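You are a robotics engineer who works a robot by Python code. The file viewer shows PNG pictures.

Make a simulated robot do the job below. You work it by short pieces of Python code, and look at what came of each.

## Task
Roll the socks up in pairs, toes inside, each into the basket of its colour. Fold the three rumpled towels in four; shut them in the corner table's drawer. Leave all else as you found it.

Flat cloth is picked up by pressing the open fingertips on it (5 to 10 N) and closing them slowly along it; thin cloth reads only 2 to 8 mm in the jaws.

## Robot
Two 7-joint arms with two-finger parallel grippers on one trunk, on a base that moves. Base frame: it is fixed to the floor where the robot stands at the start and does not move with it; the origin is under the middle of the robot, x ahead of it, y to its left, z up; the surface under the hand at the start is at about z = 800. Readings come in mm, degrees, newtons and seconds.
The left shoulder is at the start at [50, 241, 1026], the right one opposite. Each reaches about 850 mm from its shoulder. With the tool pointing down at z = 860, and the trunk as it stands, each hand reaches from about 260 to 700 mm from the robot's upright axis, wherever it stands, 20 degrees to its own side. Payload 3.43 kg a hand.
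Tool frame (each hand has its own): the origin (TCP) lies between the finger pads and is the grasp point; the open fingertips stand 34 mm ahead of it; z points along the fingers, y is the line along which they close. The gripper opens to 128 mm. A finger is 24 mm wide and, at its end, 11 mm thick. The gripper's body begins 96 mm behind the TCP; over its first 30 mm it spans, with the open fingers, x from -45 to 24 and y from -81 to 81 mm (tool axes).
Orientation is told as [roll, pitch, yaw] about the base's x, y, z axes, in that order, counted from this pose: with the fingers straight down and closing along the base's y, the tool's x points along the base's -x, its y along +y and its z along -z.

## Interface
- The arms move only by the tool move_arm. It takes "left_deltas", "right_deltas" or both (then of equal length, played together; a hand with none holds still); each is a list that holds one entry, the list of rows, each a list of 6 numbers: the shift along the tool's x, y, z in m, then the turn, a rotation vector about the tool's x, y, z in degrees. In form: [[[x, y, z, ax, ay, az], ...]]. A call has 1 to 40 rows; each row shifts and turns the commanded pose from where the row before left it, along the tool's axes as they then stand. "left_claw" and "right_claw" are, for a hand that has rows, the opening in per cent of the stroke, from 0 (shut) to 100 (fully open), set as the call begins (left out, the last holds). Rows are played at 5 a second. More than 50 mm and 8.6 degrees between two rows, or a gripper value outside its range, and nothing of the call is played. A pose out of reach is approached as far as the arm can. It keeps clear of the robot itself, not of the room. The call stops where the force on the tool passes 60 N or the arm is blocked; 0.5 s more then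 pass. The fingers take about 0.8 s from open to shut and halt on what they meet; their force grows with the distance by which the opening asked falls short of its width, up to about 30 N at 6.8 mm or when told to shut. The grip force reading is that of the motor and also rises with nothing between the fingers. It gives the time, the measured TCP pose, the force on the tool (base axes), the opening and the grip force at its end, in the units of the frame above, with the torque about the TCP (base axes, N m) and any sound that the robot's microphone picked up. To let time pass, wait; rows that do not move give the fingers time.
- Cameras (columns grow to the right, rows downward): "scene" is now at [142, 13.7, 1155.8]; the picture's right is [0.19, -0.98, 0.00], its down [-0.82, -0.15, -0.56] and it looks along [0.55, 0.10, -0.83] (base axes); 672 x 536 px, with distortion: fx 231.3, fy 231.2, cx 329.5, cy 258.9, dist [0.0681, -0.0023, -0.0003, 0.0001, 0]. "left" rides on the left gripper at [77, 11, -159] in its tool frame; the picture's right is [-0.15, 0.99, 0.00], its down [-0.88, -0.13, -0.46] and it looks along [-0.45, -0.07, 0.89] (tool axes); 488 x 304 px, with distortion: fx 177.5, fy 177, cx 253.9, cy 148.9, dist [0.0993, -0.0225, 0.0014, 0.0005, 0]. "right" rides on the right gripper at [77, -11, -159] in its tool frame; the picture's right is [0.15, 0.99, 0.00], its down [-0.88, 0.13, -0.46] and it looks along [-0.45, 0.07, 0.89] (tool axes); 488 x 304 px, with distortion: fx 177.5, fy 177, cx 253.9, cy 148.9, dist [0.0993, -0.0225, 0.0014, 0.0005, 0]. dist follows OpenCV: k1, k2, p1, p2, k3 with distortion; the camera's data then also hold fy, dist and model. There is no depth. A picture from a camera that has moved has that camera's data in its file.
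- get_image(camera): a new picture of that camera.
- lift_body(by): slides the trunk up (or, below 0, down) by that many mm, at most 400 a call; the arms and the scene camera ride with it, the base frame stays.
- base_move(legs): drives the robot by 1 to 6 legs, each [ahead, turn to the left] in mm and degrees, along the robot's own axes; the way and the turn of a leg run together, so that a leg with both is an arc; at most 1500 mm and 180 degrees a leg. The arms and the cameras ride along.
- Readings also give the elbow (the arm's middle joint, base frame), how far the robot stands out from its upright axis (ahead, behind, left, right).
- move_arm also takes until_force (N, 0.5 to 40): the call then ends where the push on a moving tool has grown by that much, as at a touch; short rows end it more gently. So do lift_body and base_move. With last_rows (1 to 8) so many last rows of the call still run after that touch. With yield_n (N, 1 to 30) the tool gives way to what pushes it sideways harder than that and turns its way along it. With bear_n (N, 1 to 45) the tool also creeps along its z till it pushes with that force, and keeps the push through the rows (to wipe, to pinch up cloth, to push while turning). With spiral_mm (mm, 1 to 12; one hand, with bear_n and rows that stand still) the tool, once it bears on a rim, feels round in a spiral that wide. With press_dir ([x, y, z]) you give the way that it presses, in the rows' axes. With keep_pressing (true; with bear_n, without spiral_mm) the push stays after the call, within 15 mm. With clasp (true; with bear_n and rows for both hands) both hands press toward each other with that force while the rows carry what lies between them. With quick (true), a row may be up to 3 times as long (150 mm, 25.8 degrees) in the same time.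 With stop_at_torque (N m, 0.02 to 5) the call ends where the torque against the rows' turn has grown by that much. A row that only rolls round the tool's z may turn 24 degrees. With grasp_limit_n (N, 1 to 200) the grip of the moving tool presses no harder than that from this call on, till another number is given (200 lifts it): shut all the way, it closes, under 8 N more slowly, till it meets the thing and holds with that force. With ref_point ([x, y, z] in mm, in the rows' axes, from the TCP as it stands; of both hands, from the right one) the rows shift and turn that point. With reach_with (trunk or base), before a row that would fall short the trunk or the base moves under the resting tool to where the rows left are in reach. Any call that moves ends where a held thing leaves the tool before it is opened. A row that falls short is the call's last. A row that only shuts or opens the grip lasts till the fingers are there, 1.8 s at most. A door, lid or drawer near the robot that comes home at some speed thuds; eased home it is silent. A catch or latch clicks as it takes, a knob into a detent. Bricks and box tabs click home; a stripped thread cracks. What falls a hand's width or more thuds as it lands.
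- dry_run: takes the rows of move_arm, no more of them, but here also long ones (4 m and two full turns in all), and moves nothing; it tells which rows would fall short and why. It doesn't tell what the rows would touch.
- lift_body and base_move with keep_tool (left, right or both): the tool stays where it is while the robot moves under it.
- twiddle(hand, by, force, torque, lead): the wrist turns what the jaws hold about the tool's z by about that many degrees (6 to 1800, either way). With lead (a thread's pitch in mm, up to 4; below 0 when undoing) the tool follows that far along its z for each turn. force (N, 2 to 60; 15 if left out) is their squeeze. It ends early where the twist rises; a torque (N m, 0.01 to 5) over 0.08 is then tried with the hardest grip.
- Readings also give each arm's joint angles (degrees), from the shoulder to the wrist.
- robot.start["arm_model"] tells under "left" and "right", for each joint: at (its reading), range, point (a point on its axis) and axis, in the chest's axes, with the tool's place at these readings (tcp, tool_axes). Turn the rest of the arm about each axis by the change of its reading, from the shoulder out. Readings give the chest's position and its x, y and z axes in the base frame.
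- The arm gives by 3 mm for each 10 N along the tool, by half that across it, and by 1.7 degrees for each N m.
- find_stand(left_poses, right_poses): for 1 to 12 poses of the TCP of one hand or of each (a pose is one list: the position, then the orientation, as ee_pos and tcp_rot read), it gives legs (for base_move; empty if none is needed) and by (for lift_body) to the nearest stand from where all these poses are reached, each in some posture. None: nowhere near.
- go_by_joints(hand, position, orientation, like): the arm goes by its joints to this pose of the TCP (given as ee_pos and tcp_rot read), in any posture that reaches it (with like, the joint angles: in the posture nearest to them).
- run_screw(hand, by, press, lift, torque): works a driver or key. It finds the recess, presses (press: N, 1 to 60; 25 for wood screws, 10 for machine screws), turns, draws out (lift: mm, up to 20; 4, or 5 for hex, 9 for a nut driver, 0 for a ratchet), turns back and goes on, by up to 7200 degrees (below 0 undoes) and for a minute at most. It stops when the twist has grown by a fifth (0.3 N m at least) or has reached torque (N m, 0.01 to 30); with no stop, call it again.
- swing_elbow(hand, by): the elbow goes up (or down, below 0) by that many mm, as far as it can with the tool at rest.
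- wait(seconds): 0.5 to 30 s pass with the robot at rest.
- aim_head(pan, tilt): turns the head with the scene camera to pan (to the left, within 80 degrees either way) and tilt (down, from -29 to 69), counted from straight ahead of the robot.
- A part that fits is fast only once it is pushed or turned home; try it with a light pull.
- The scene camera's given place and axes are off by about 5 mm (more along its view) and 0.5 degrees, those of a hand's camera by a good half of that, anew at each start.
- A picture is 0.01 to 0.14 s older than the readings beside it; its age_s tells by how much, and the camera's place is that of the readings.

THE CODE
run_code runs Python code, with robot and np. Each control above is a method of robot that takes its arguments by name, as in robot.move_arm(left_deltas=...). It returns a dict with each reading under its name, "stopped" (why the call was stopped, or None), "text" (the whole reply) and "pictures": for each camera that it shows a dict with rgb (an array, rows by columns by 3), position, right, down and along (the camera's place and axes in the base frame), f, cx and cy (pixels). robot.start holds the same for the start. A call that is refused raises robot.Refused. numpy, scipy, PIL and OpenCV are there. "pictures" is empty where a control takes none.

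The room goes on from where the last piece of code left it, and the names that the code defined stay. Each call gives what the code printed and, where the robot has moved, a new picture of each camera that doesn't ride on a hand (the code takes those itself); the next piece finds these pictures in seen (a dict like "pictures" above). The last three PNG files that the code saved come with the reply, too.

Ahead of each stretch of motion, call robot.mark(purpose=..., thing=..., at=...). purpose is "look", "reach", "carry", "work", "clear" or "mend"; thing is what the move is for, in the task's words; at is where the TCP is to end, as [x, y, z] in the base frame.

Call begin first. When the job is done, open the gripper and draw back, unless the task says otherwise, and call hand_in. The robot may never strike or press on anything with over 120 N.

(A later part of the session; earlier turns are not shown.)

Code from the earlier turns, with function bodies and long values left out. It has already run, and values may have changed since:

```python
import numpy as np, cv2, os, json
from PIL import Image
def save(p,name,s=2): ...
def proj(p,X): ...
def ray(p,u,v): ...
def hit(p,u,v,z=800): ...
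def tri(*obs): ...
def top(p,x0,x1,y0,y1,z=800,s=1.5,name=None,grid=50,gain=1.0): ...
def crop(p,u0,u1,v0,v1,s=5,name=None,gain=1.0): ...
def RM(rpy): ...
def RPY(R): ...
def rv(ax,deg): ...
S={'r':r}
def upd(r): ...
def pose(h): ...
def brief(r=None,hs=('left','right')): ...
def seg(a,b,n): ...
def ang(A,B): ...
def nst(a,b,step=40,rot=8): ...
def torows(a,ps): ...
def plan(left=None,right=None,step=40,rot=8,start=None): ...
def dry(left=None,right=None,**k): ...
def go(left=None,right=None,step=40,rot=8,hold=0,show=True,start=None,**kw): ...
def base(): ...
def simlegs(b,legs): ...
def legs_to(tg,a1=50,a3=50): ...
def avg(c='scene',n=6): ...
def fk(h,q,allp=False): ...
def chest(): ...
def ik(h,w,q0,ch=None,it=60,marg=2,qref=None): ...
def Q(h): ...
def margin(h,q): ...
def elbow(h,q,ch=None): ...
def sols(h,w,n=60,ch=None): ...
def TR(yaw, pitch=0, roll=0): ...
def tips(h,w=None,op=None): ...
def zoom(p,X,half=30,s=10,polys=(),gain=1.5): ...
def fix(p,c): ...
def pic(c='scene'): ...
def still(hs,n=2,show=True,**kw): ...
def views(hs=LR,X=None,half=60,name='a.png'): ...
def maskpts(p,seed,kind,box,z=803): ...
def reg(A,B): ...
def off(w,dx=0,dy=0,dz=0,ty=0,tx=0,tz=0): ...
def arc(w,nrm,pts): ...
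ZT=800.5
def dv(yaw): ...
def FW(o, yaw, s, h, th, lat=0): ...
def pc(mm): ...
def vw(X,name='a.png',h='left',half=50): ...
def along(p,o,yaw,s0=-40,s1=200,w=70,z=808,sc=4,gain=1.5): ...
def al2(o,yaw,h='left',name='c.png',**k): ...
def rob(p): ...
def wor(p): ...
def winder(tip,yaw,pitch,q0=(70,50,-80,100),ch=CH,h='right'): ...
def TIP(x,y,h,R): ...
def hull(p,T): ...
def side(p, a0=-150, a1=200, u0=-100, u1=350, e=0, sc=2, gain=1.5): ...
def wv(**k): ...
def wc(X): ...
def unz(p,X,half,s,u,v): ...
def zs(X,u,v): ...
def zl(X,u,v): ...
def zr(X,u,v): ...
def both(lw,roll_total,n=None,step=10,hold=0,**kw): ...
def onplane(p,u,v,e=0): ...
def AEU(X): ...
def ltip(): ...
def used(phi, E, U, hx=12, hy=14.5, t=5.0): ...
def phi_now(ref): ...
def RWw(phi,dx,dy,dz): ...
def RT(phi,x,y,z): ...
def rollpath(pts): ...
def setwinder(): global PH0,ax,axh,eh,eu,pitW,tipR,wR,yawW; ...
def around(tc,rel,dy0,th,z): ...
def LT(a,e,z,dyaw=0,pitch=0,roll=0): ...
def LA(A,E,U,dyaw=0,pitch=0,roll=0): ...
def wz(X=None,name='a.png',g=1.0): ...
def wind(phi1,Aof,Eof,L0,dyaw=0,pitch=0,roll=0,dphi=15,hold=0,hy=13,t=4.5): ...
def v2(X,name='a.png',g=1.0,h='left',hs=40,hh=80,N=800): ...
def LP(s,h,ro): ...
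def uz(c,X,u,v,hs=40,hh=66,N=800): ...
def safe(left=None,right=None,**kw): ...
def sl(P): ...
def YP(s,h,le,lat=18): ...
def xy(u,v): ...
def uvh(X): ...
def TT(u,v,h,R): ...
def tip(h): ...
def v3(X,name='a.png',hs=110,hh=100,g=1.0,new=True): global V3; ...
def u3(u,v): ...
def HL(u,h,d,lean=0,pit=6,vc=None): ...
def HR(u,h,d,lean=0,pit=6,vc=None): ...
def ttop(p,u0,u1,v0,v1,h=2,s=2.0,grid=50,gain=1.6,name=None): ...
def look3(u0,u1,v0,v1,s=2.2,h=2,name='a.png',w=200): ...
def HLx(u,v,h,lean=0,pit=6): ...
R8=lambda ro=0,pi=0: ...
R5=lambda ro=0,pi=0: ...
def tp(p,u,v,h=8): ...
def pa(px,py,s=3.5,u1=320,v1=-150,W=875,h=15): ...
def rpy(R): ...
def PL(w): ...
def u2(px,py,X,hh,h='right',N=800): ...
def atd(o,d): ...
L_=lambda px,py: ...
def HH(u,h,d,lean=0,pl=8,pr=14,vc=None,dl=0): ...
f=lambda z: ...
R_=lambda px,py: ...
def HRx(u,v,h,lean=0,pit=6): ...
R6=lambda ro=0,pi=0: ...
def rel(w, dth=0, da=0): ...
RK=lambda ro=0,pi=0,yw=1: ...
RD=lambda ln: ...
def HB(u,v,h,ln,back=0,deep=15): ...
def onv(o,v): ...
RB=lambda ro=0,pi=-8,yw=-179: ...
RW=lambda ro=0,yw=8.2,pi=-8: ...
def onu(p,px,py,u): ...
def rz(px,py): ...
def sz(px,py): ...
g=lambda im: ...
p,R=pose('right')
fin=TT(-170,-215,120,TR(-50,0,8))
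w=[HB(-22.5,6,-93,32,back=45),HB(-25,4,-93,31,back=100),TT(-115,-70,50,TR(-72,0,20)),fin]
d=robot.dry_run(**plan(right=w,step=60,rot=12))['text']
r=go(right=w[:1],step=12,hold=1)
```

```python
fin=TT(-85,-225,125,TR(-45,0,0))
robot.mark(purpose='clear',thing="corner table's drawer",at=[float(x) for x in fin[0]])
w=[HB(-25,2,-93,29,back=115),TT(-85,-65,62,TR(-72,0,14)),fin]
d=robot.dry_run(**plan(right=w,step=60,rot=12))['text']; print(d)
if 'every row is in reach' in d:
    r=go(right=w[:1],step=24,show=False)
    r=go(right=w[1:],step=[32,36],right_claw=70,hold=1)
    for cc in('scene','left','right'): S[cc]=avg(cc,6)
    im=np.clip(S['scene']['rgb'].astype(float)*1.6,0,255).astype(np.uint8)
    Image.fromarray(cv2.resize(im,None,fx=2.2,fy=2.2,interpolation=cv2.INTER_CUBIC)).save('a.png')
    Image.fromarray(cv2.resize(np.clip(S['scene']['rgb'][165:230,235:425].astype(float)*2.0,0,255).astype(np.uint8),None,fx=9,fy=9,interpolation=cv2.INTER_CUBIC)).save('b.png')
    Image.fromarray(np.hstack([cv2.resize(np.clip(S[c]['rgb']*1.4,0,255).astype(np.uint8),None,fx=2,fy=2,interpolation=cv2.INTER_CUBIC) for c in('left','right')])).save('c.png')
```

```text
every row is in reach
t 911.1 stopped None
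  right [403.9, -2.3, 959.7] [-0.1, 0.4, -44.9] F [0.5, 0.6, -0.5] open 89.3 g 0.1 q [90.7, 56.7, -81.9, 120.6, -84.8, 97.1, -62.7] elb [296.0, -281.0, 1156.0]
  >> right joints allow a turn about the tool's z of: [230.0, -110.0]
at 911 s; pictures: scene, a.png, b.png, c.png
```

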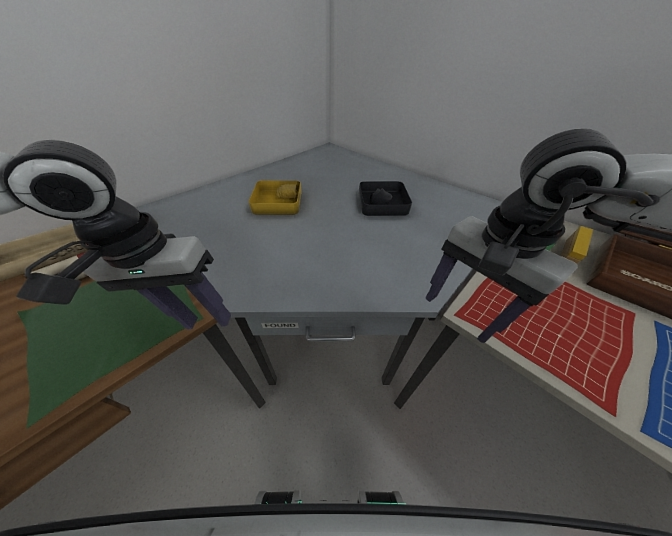

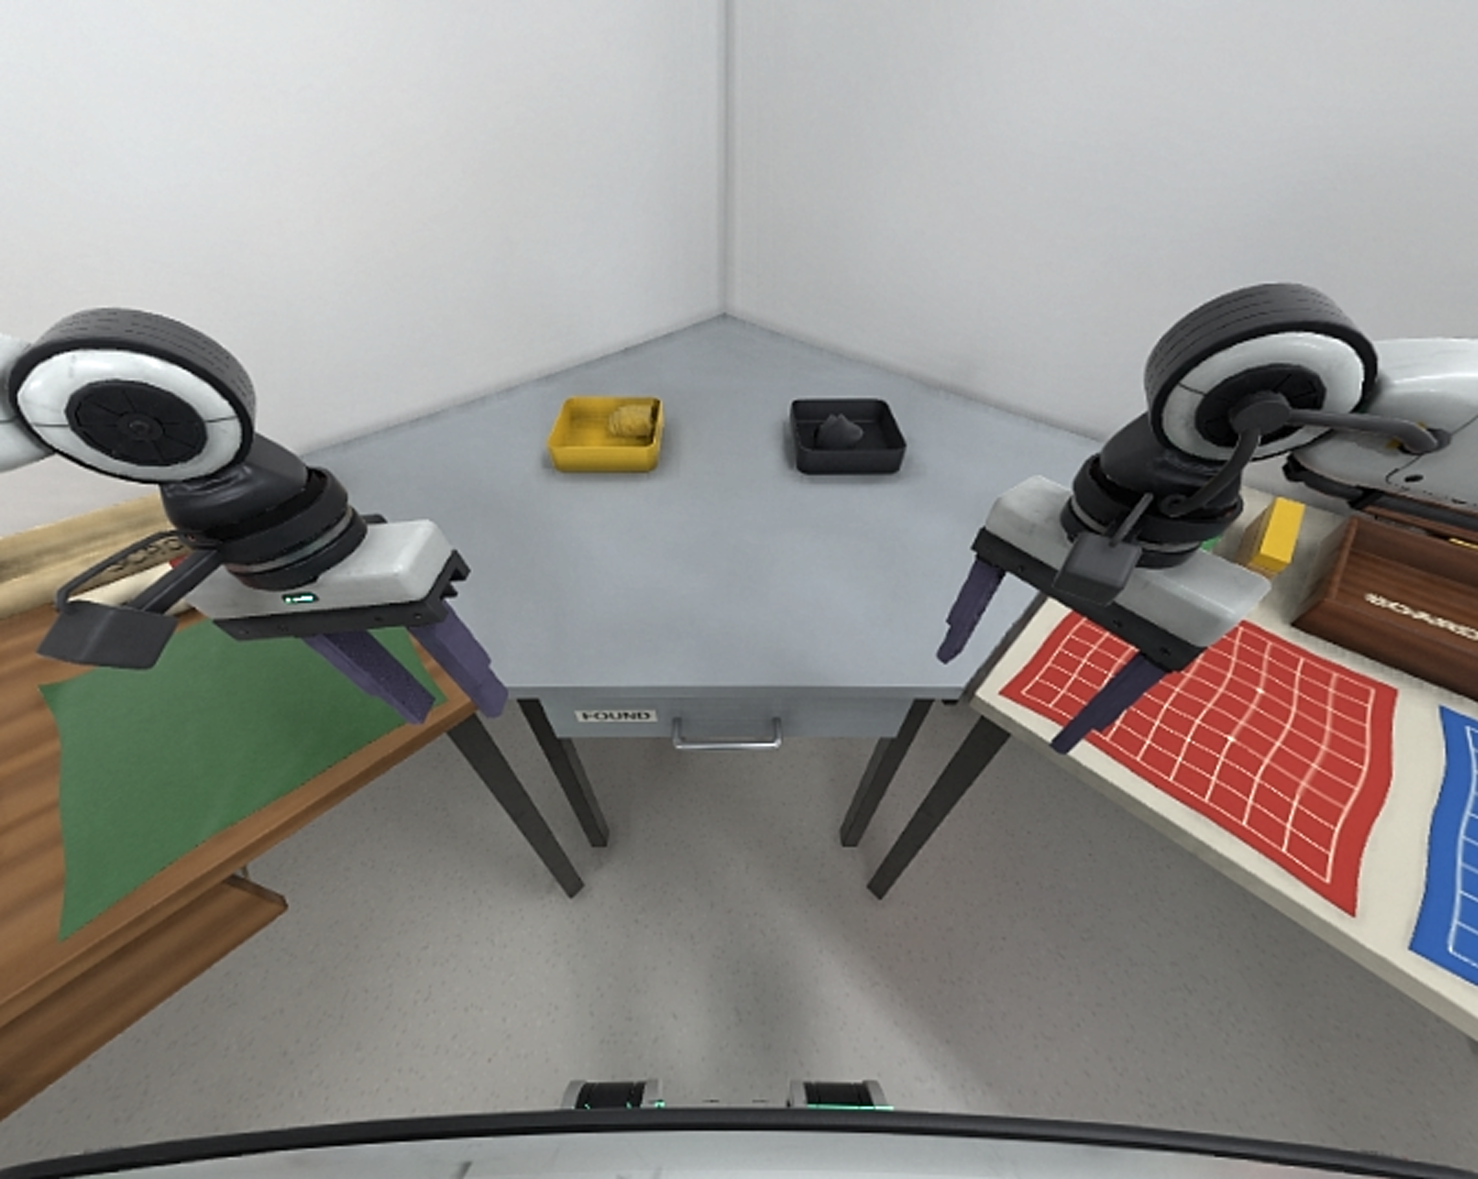

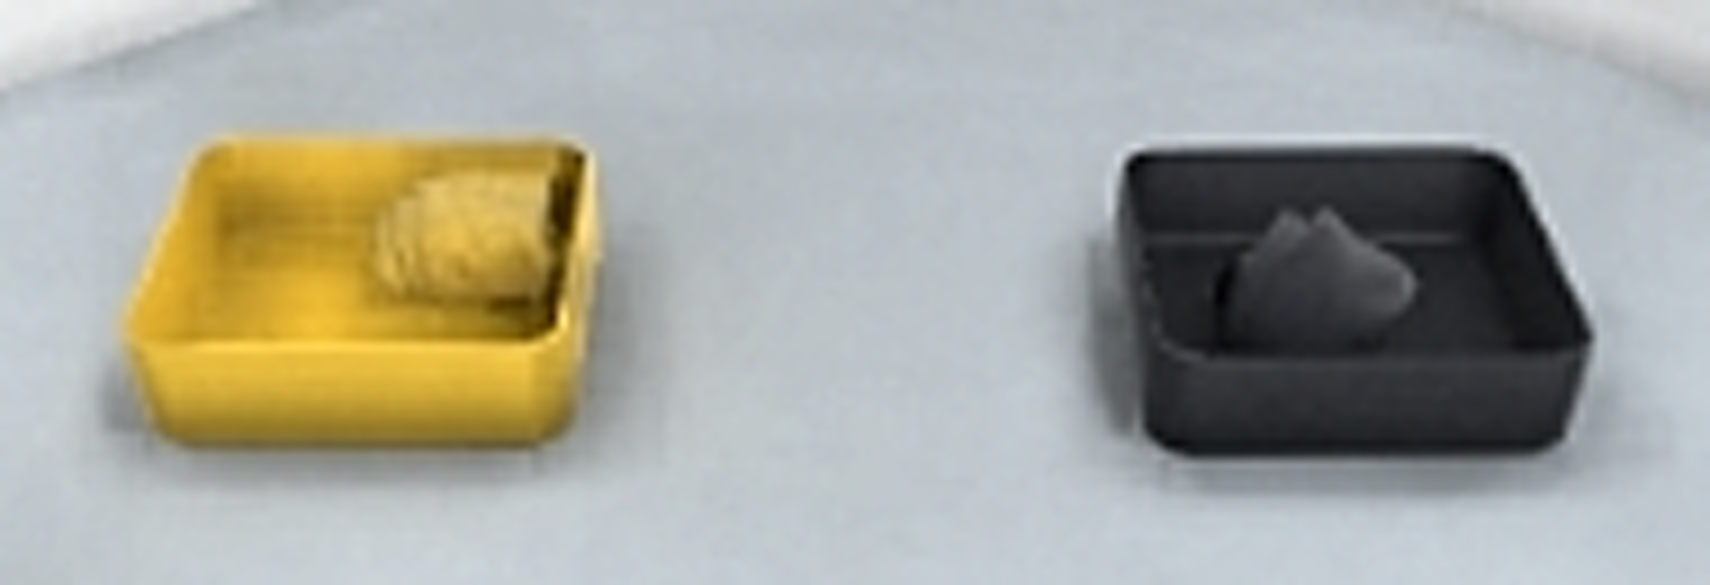

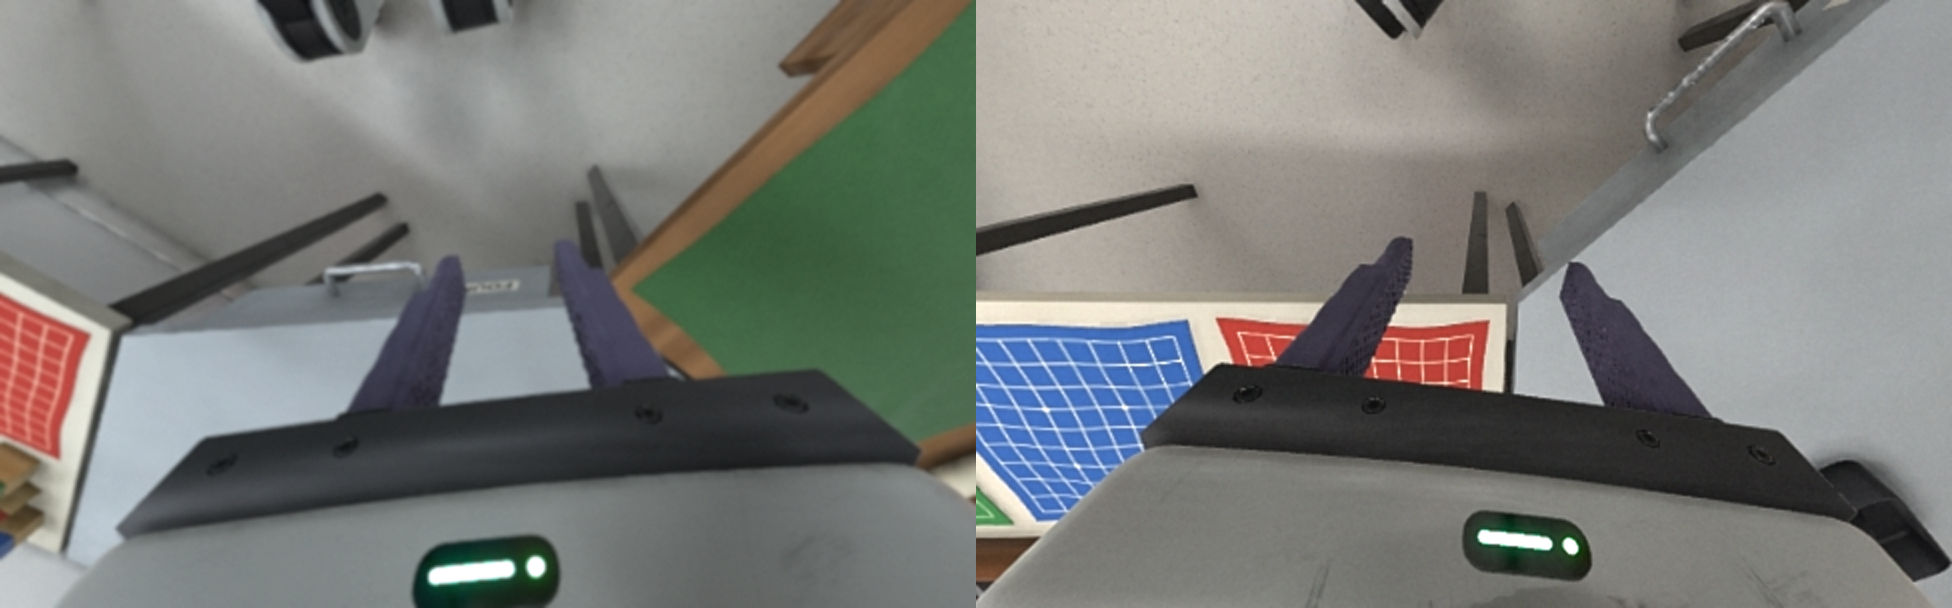

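```python
P0=robot.start['pictures']['scene']
print(P0['position'],P0['along'])
a=ttop(P0,-450,750,-900,900,h=0,s=0.75,grid=200,gain=1.6); b=ttop(S['scene'],-450,750,-900,900,h=0,s=0.75,grid=200,gain=1.6)
Image.fromarray(np.vstack([a,b])).save('a.png')
Image.fromarray(cv2.resize(np.clip(P0['rgb']*1.6,0,255).astype(np.uint8),None,fx=2,fy=2,interpolation=cv2.INTER_CUBIC)).save('b.png')
X,e=tri((S['scene'],778/2.2,744/2.2),(S['left'],328/2,271/2),(S['right'],(1651-976)/2,122/2)); print('handle right corner',uvh(X),e)
```

```text
[ 142.    13.7 1155.8] [ 0.5476  0.1039 -0.8303]
handle right corner [-20.6 -59.7 -92.8] [2.9, 3.5, 2.4]
at 911 s; pictures: a.png, b.png
```

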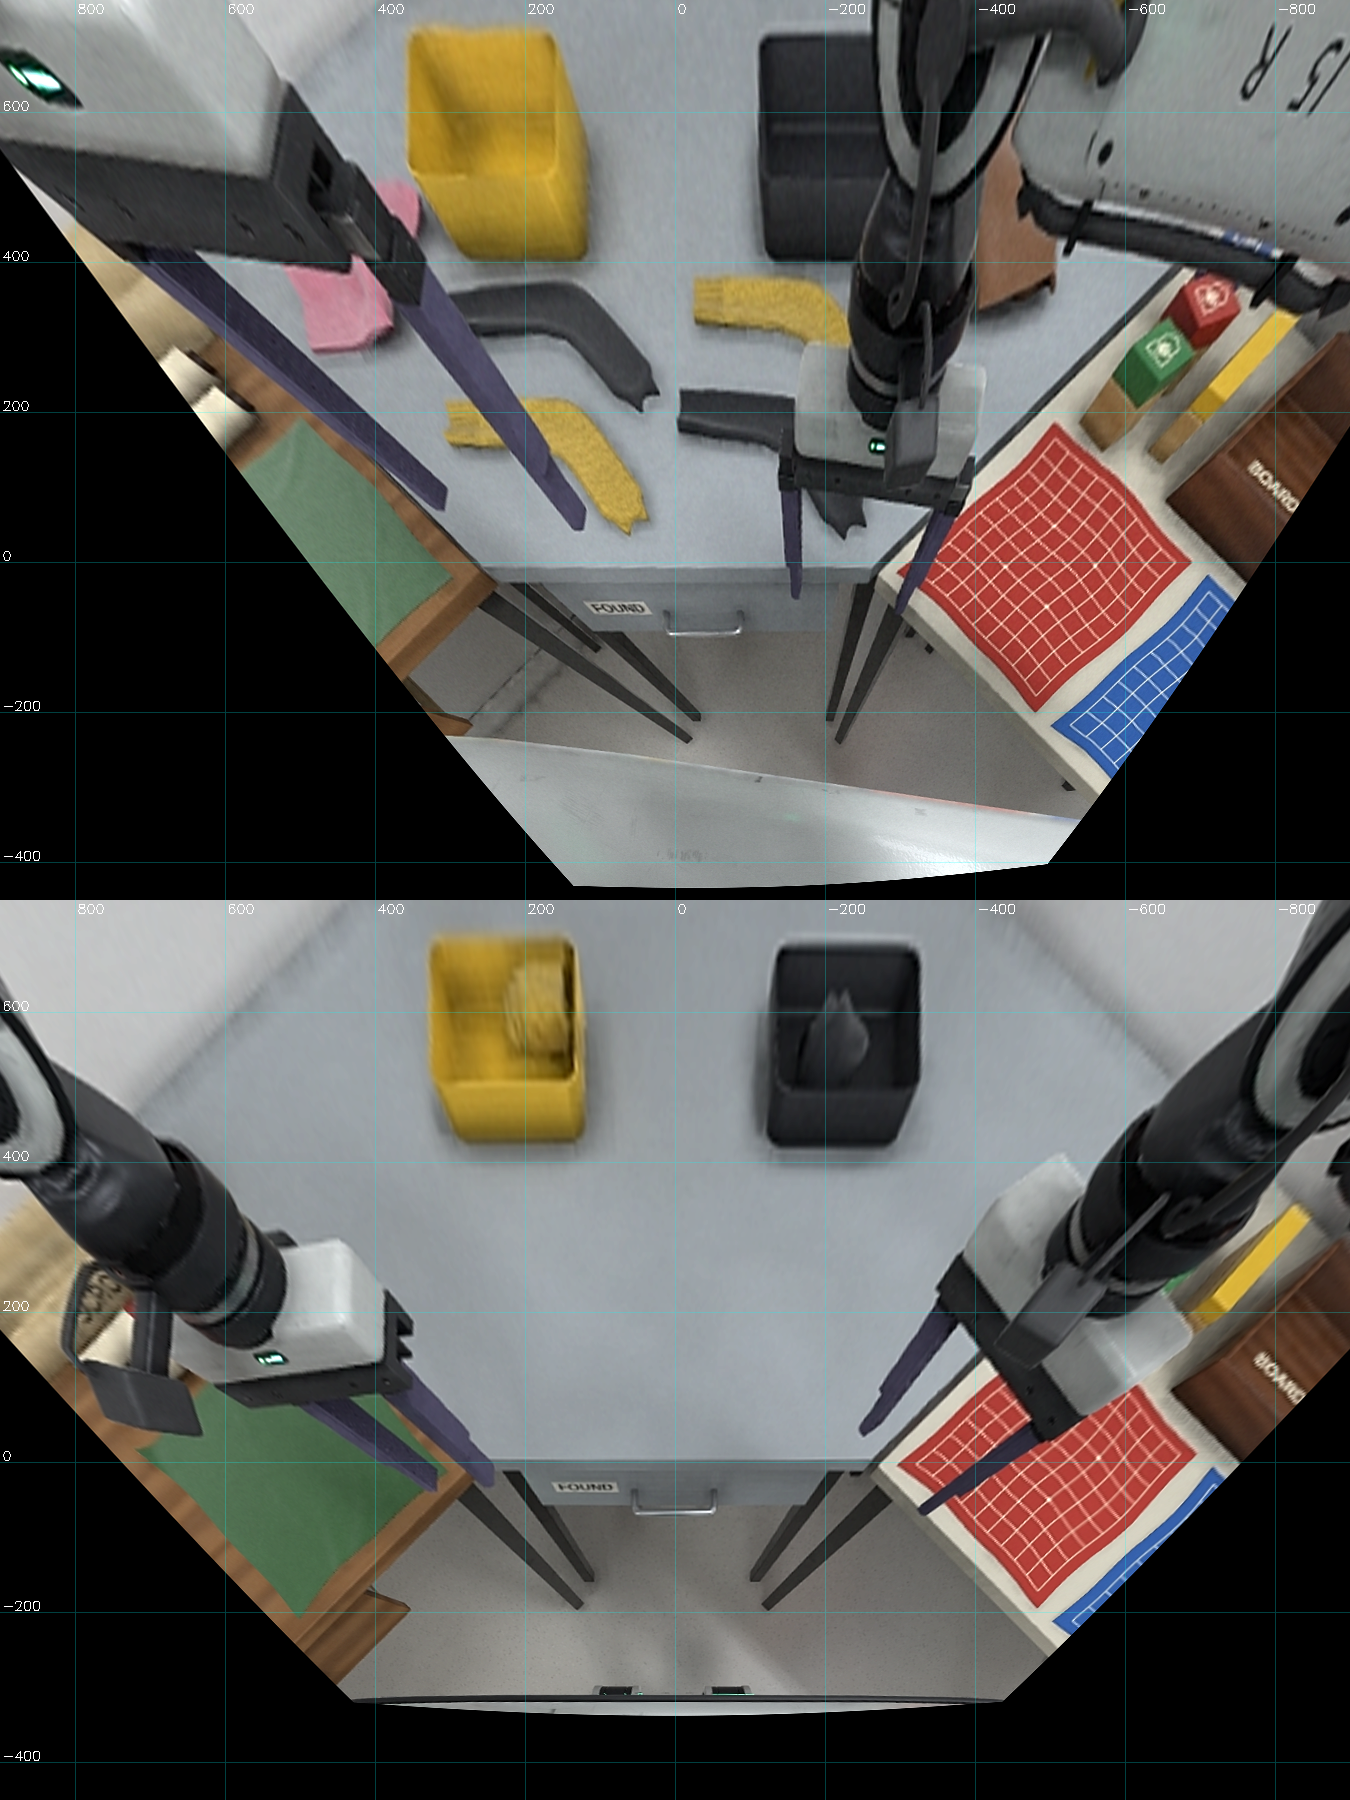

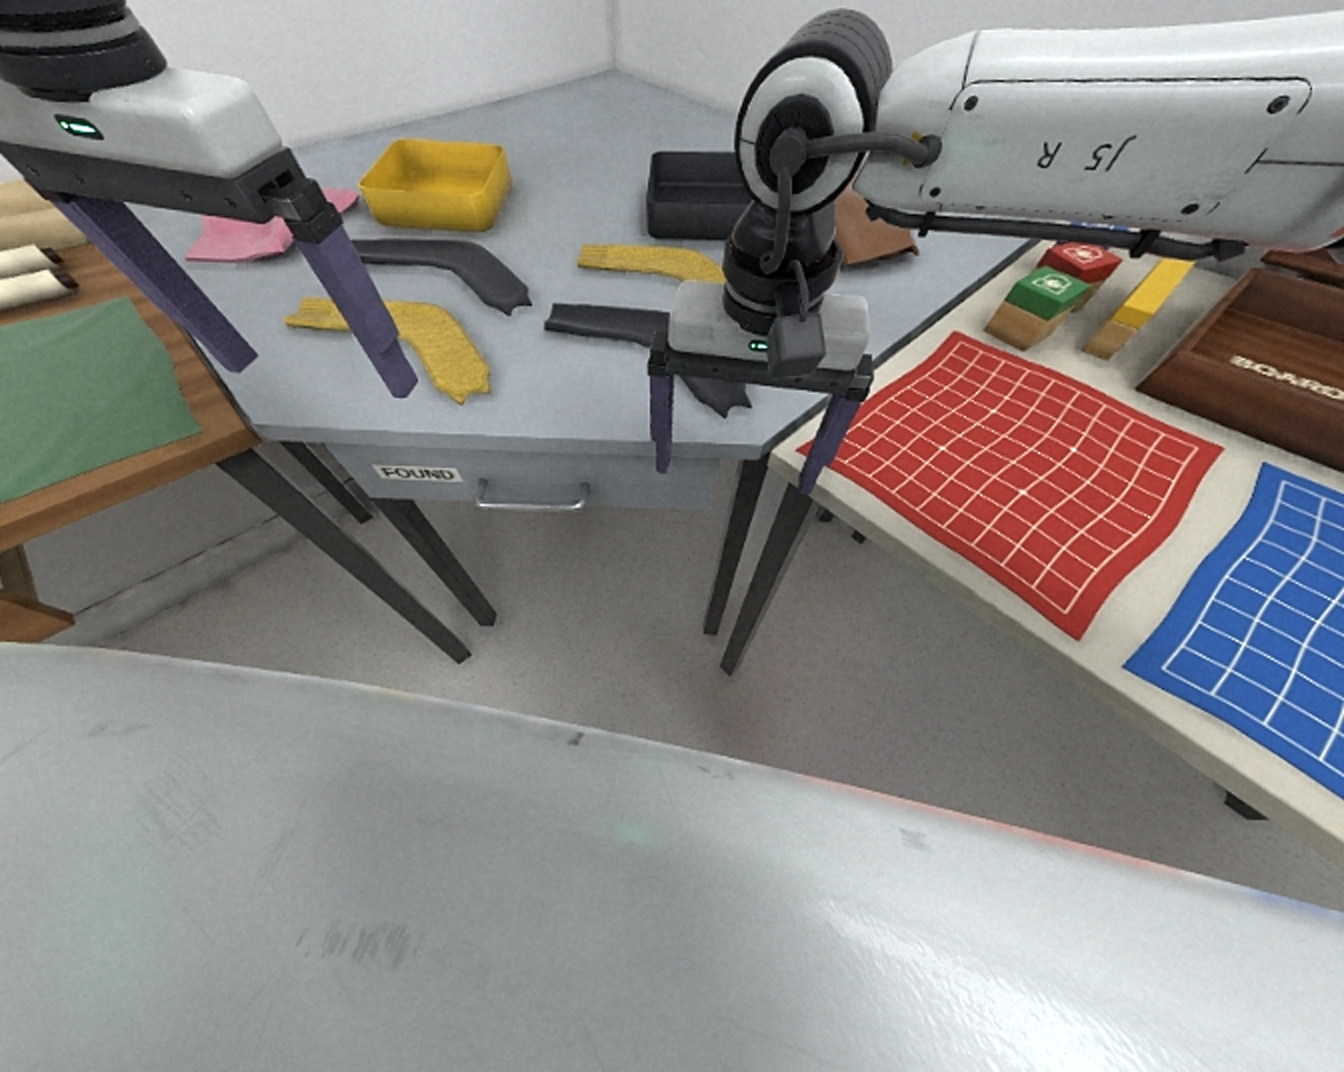

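Request:
hand_in()

```text
Handed in.
```

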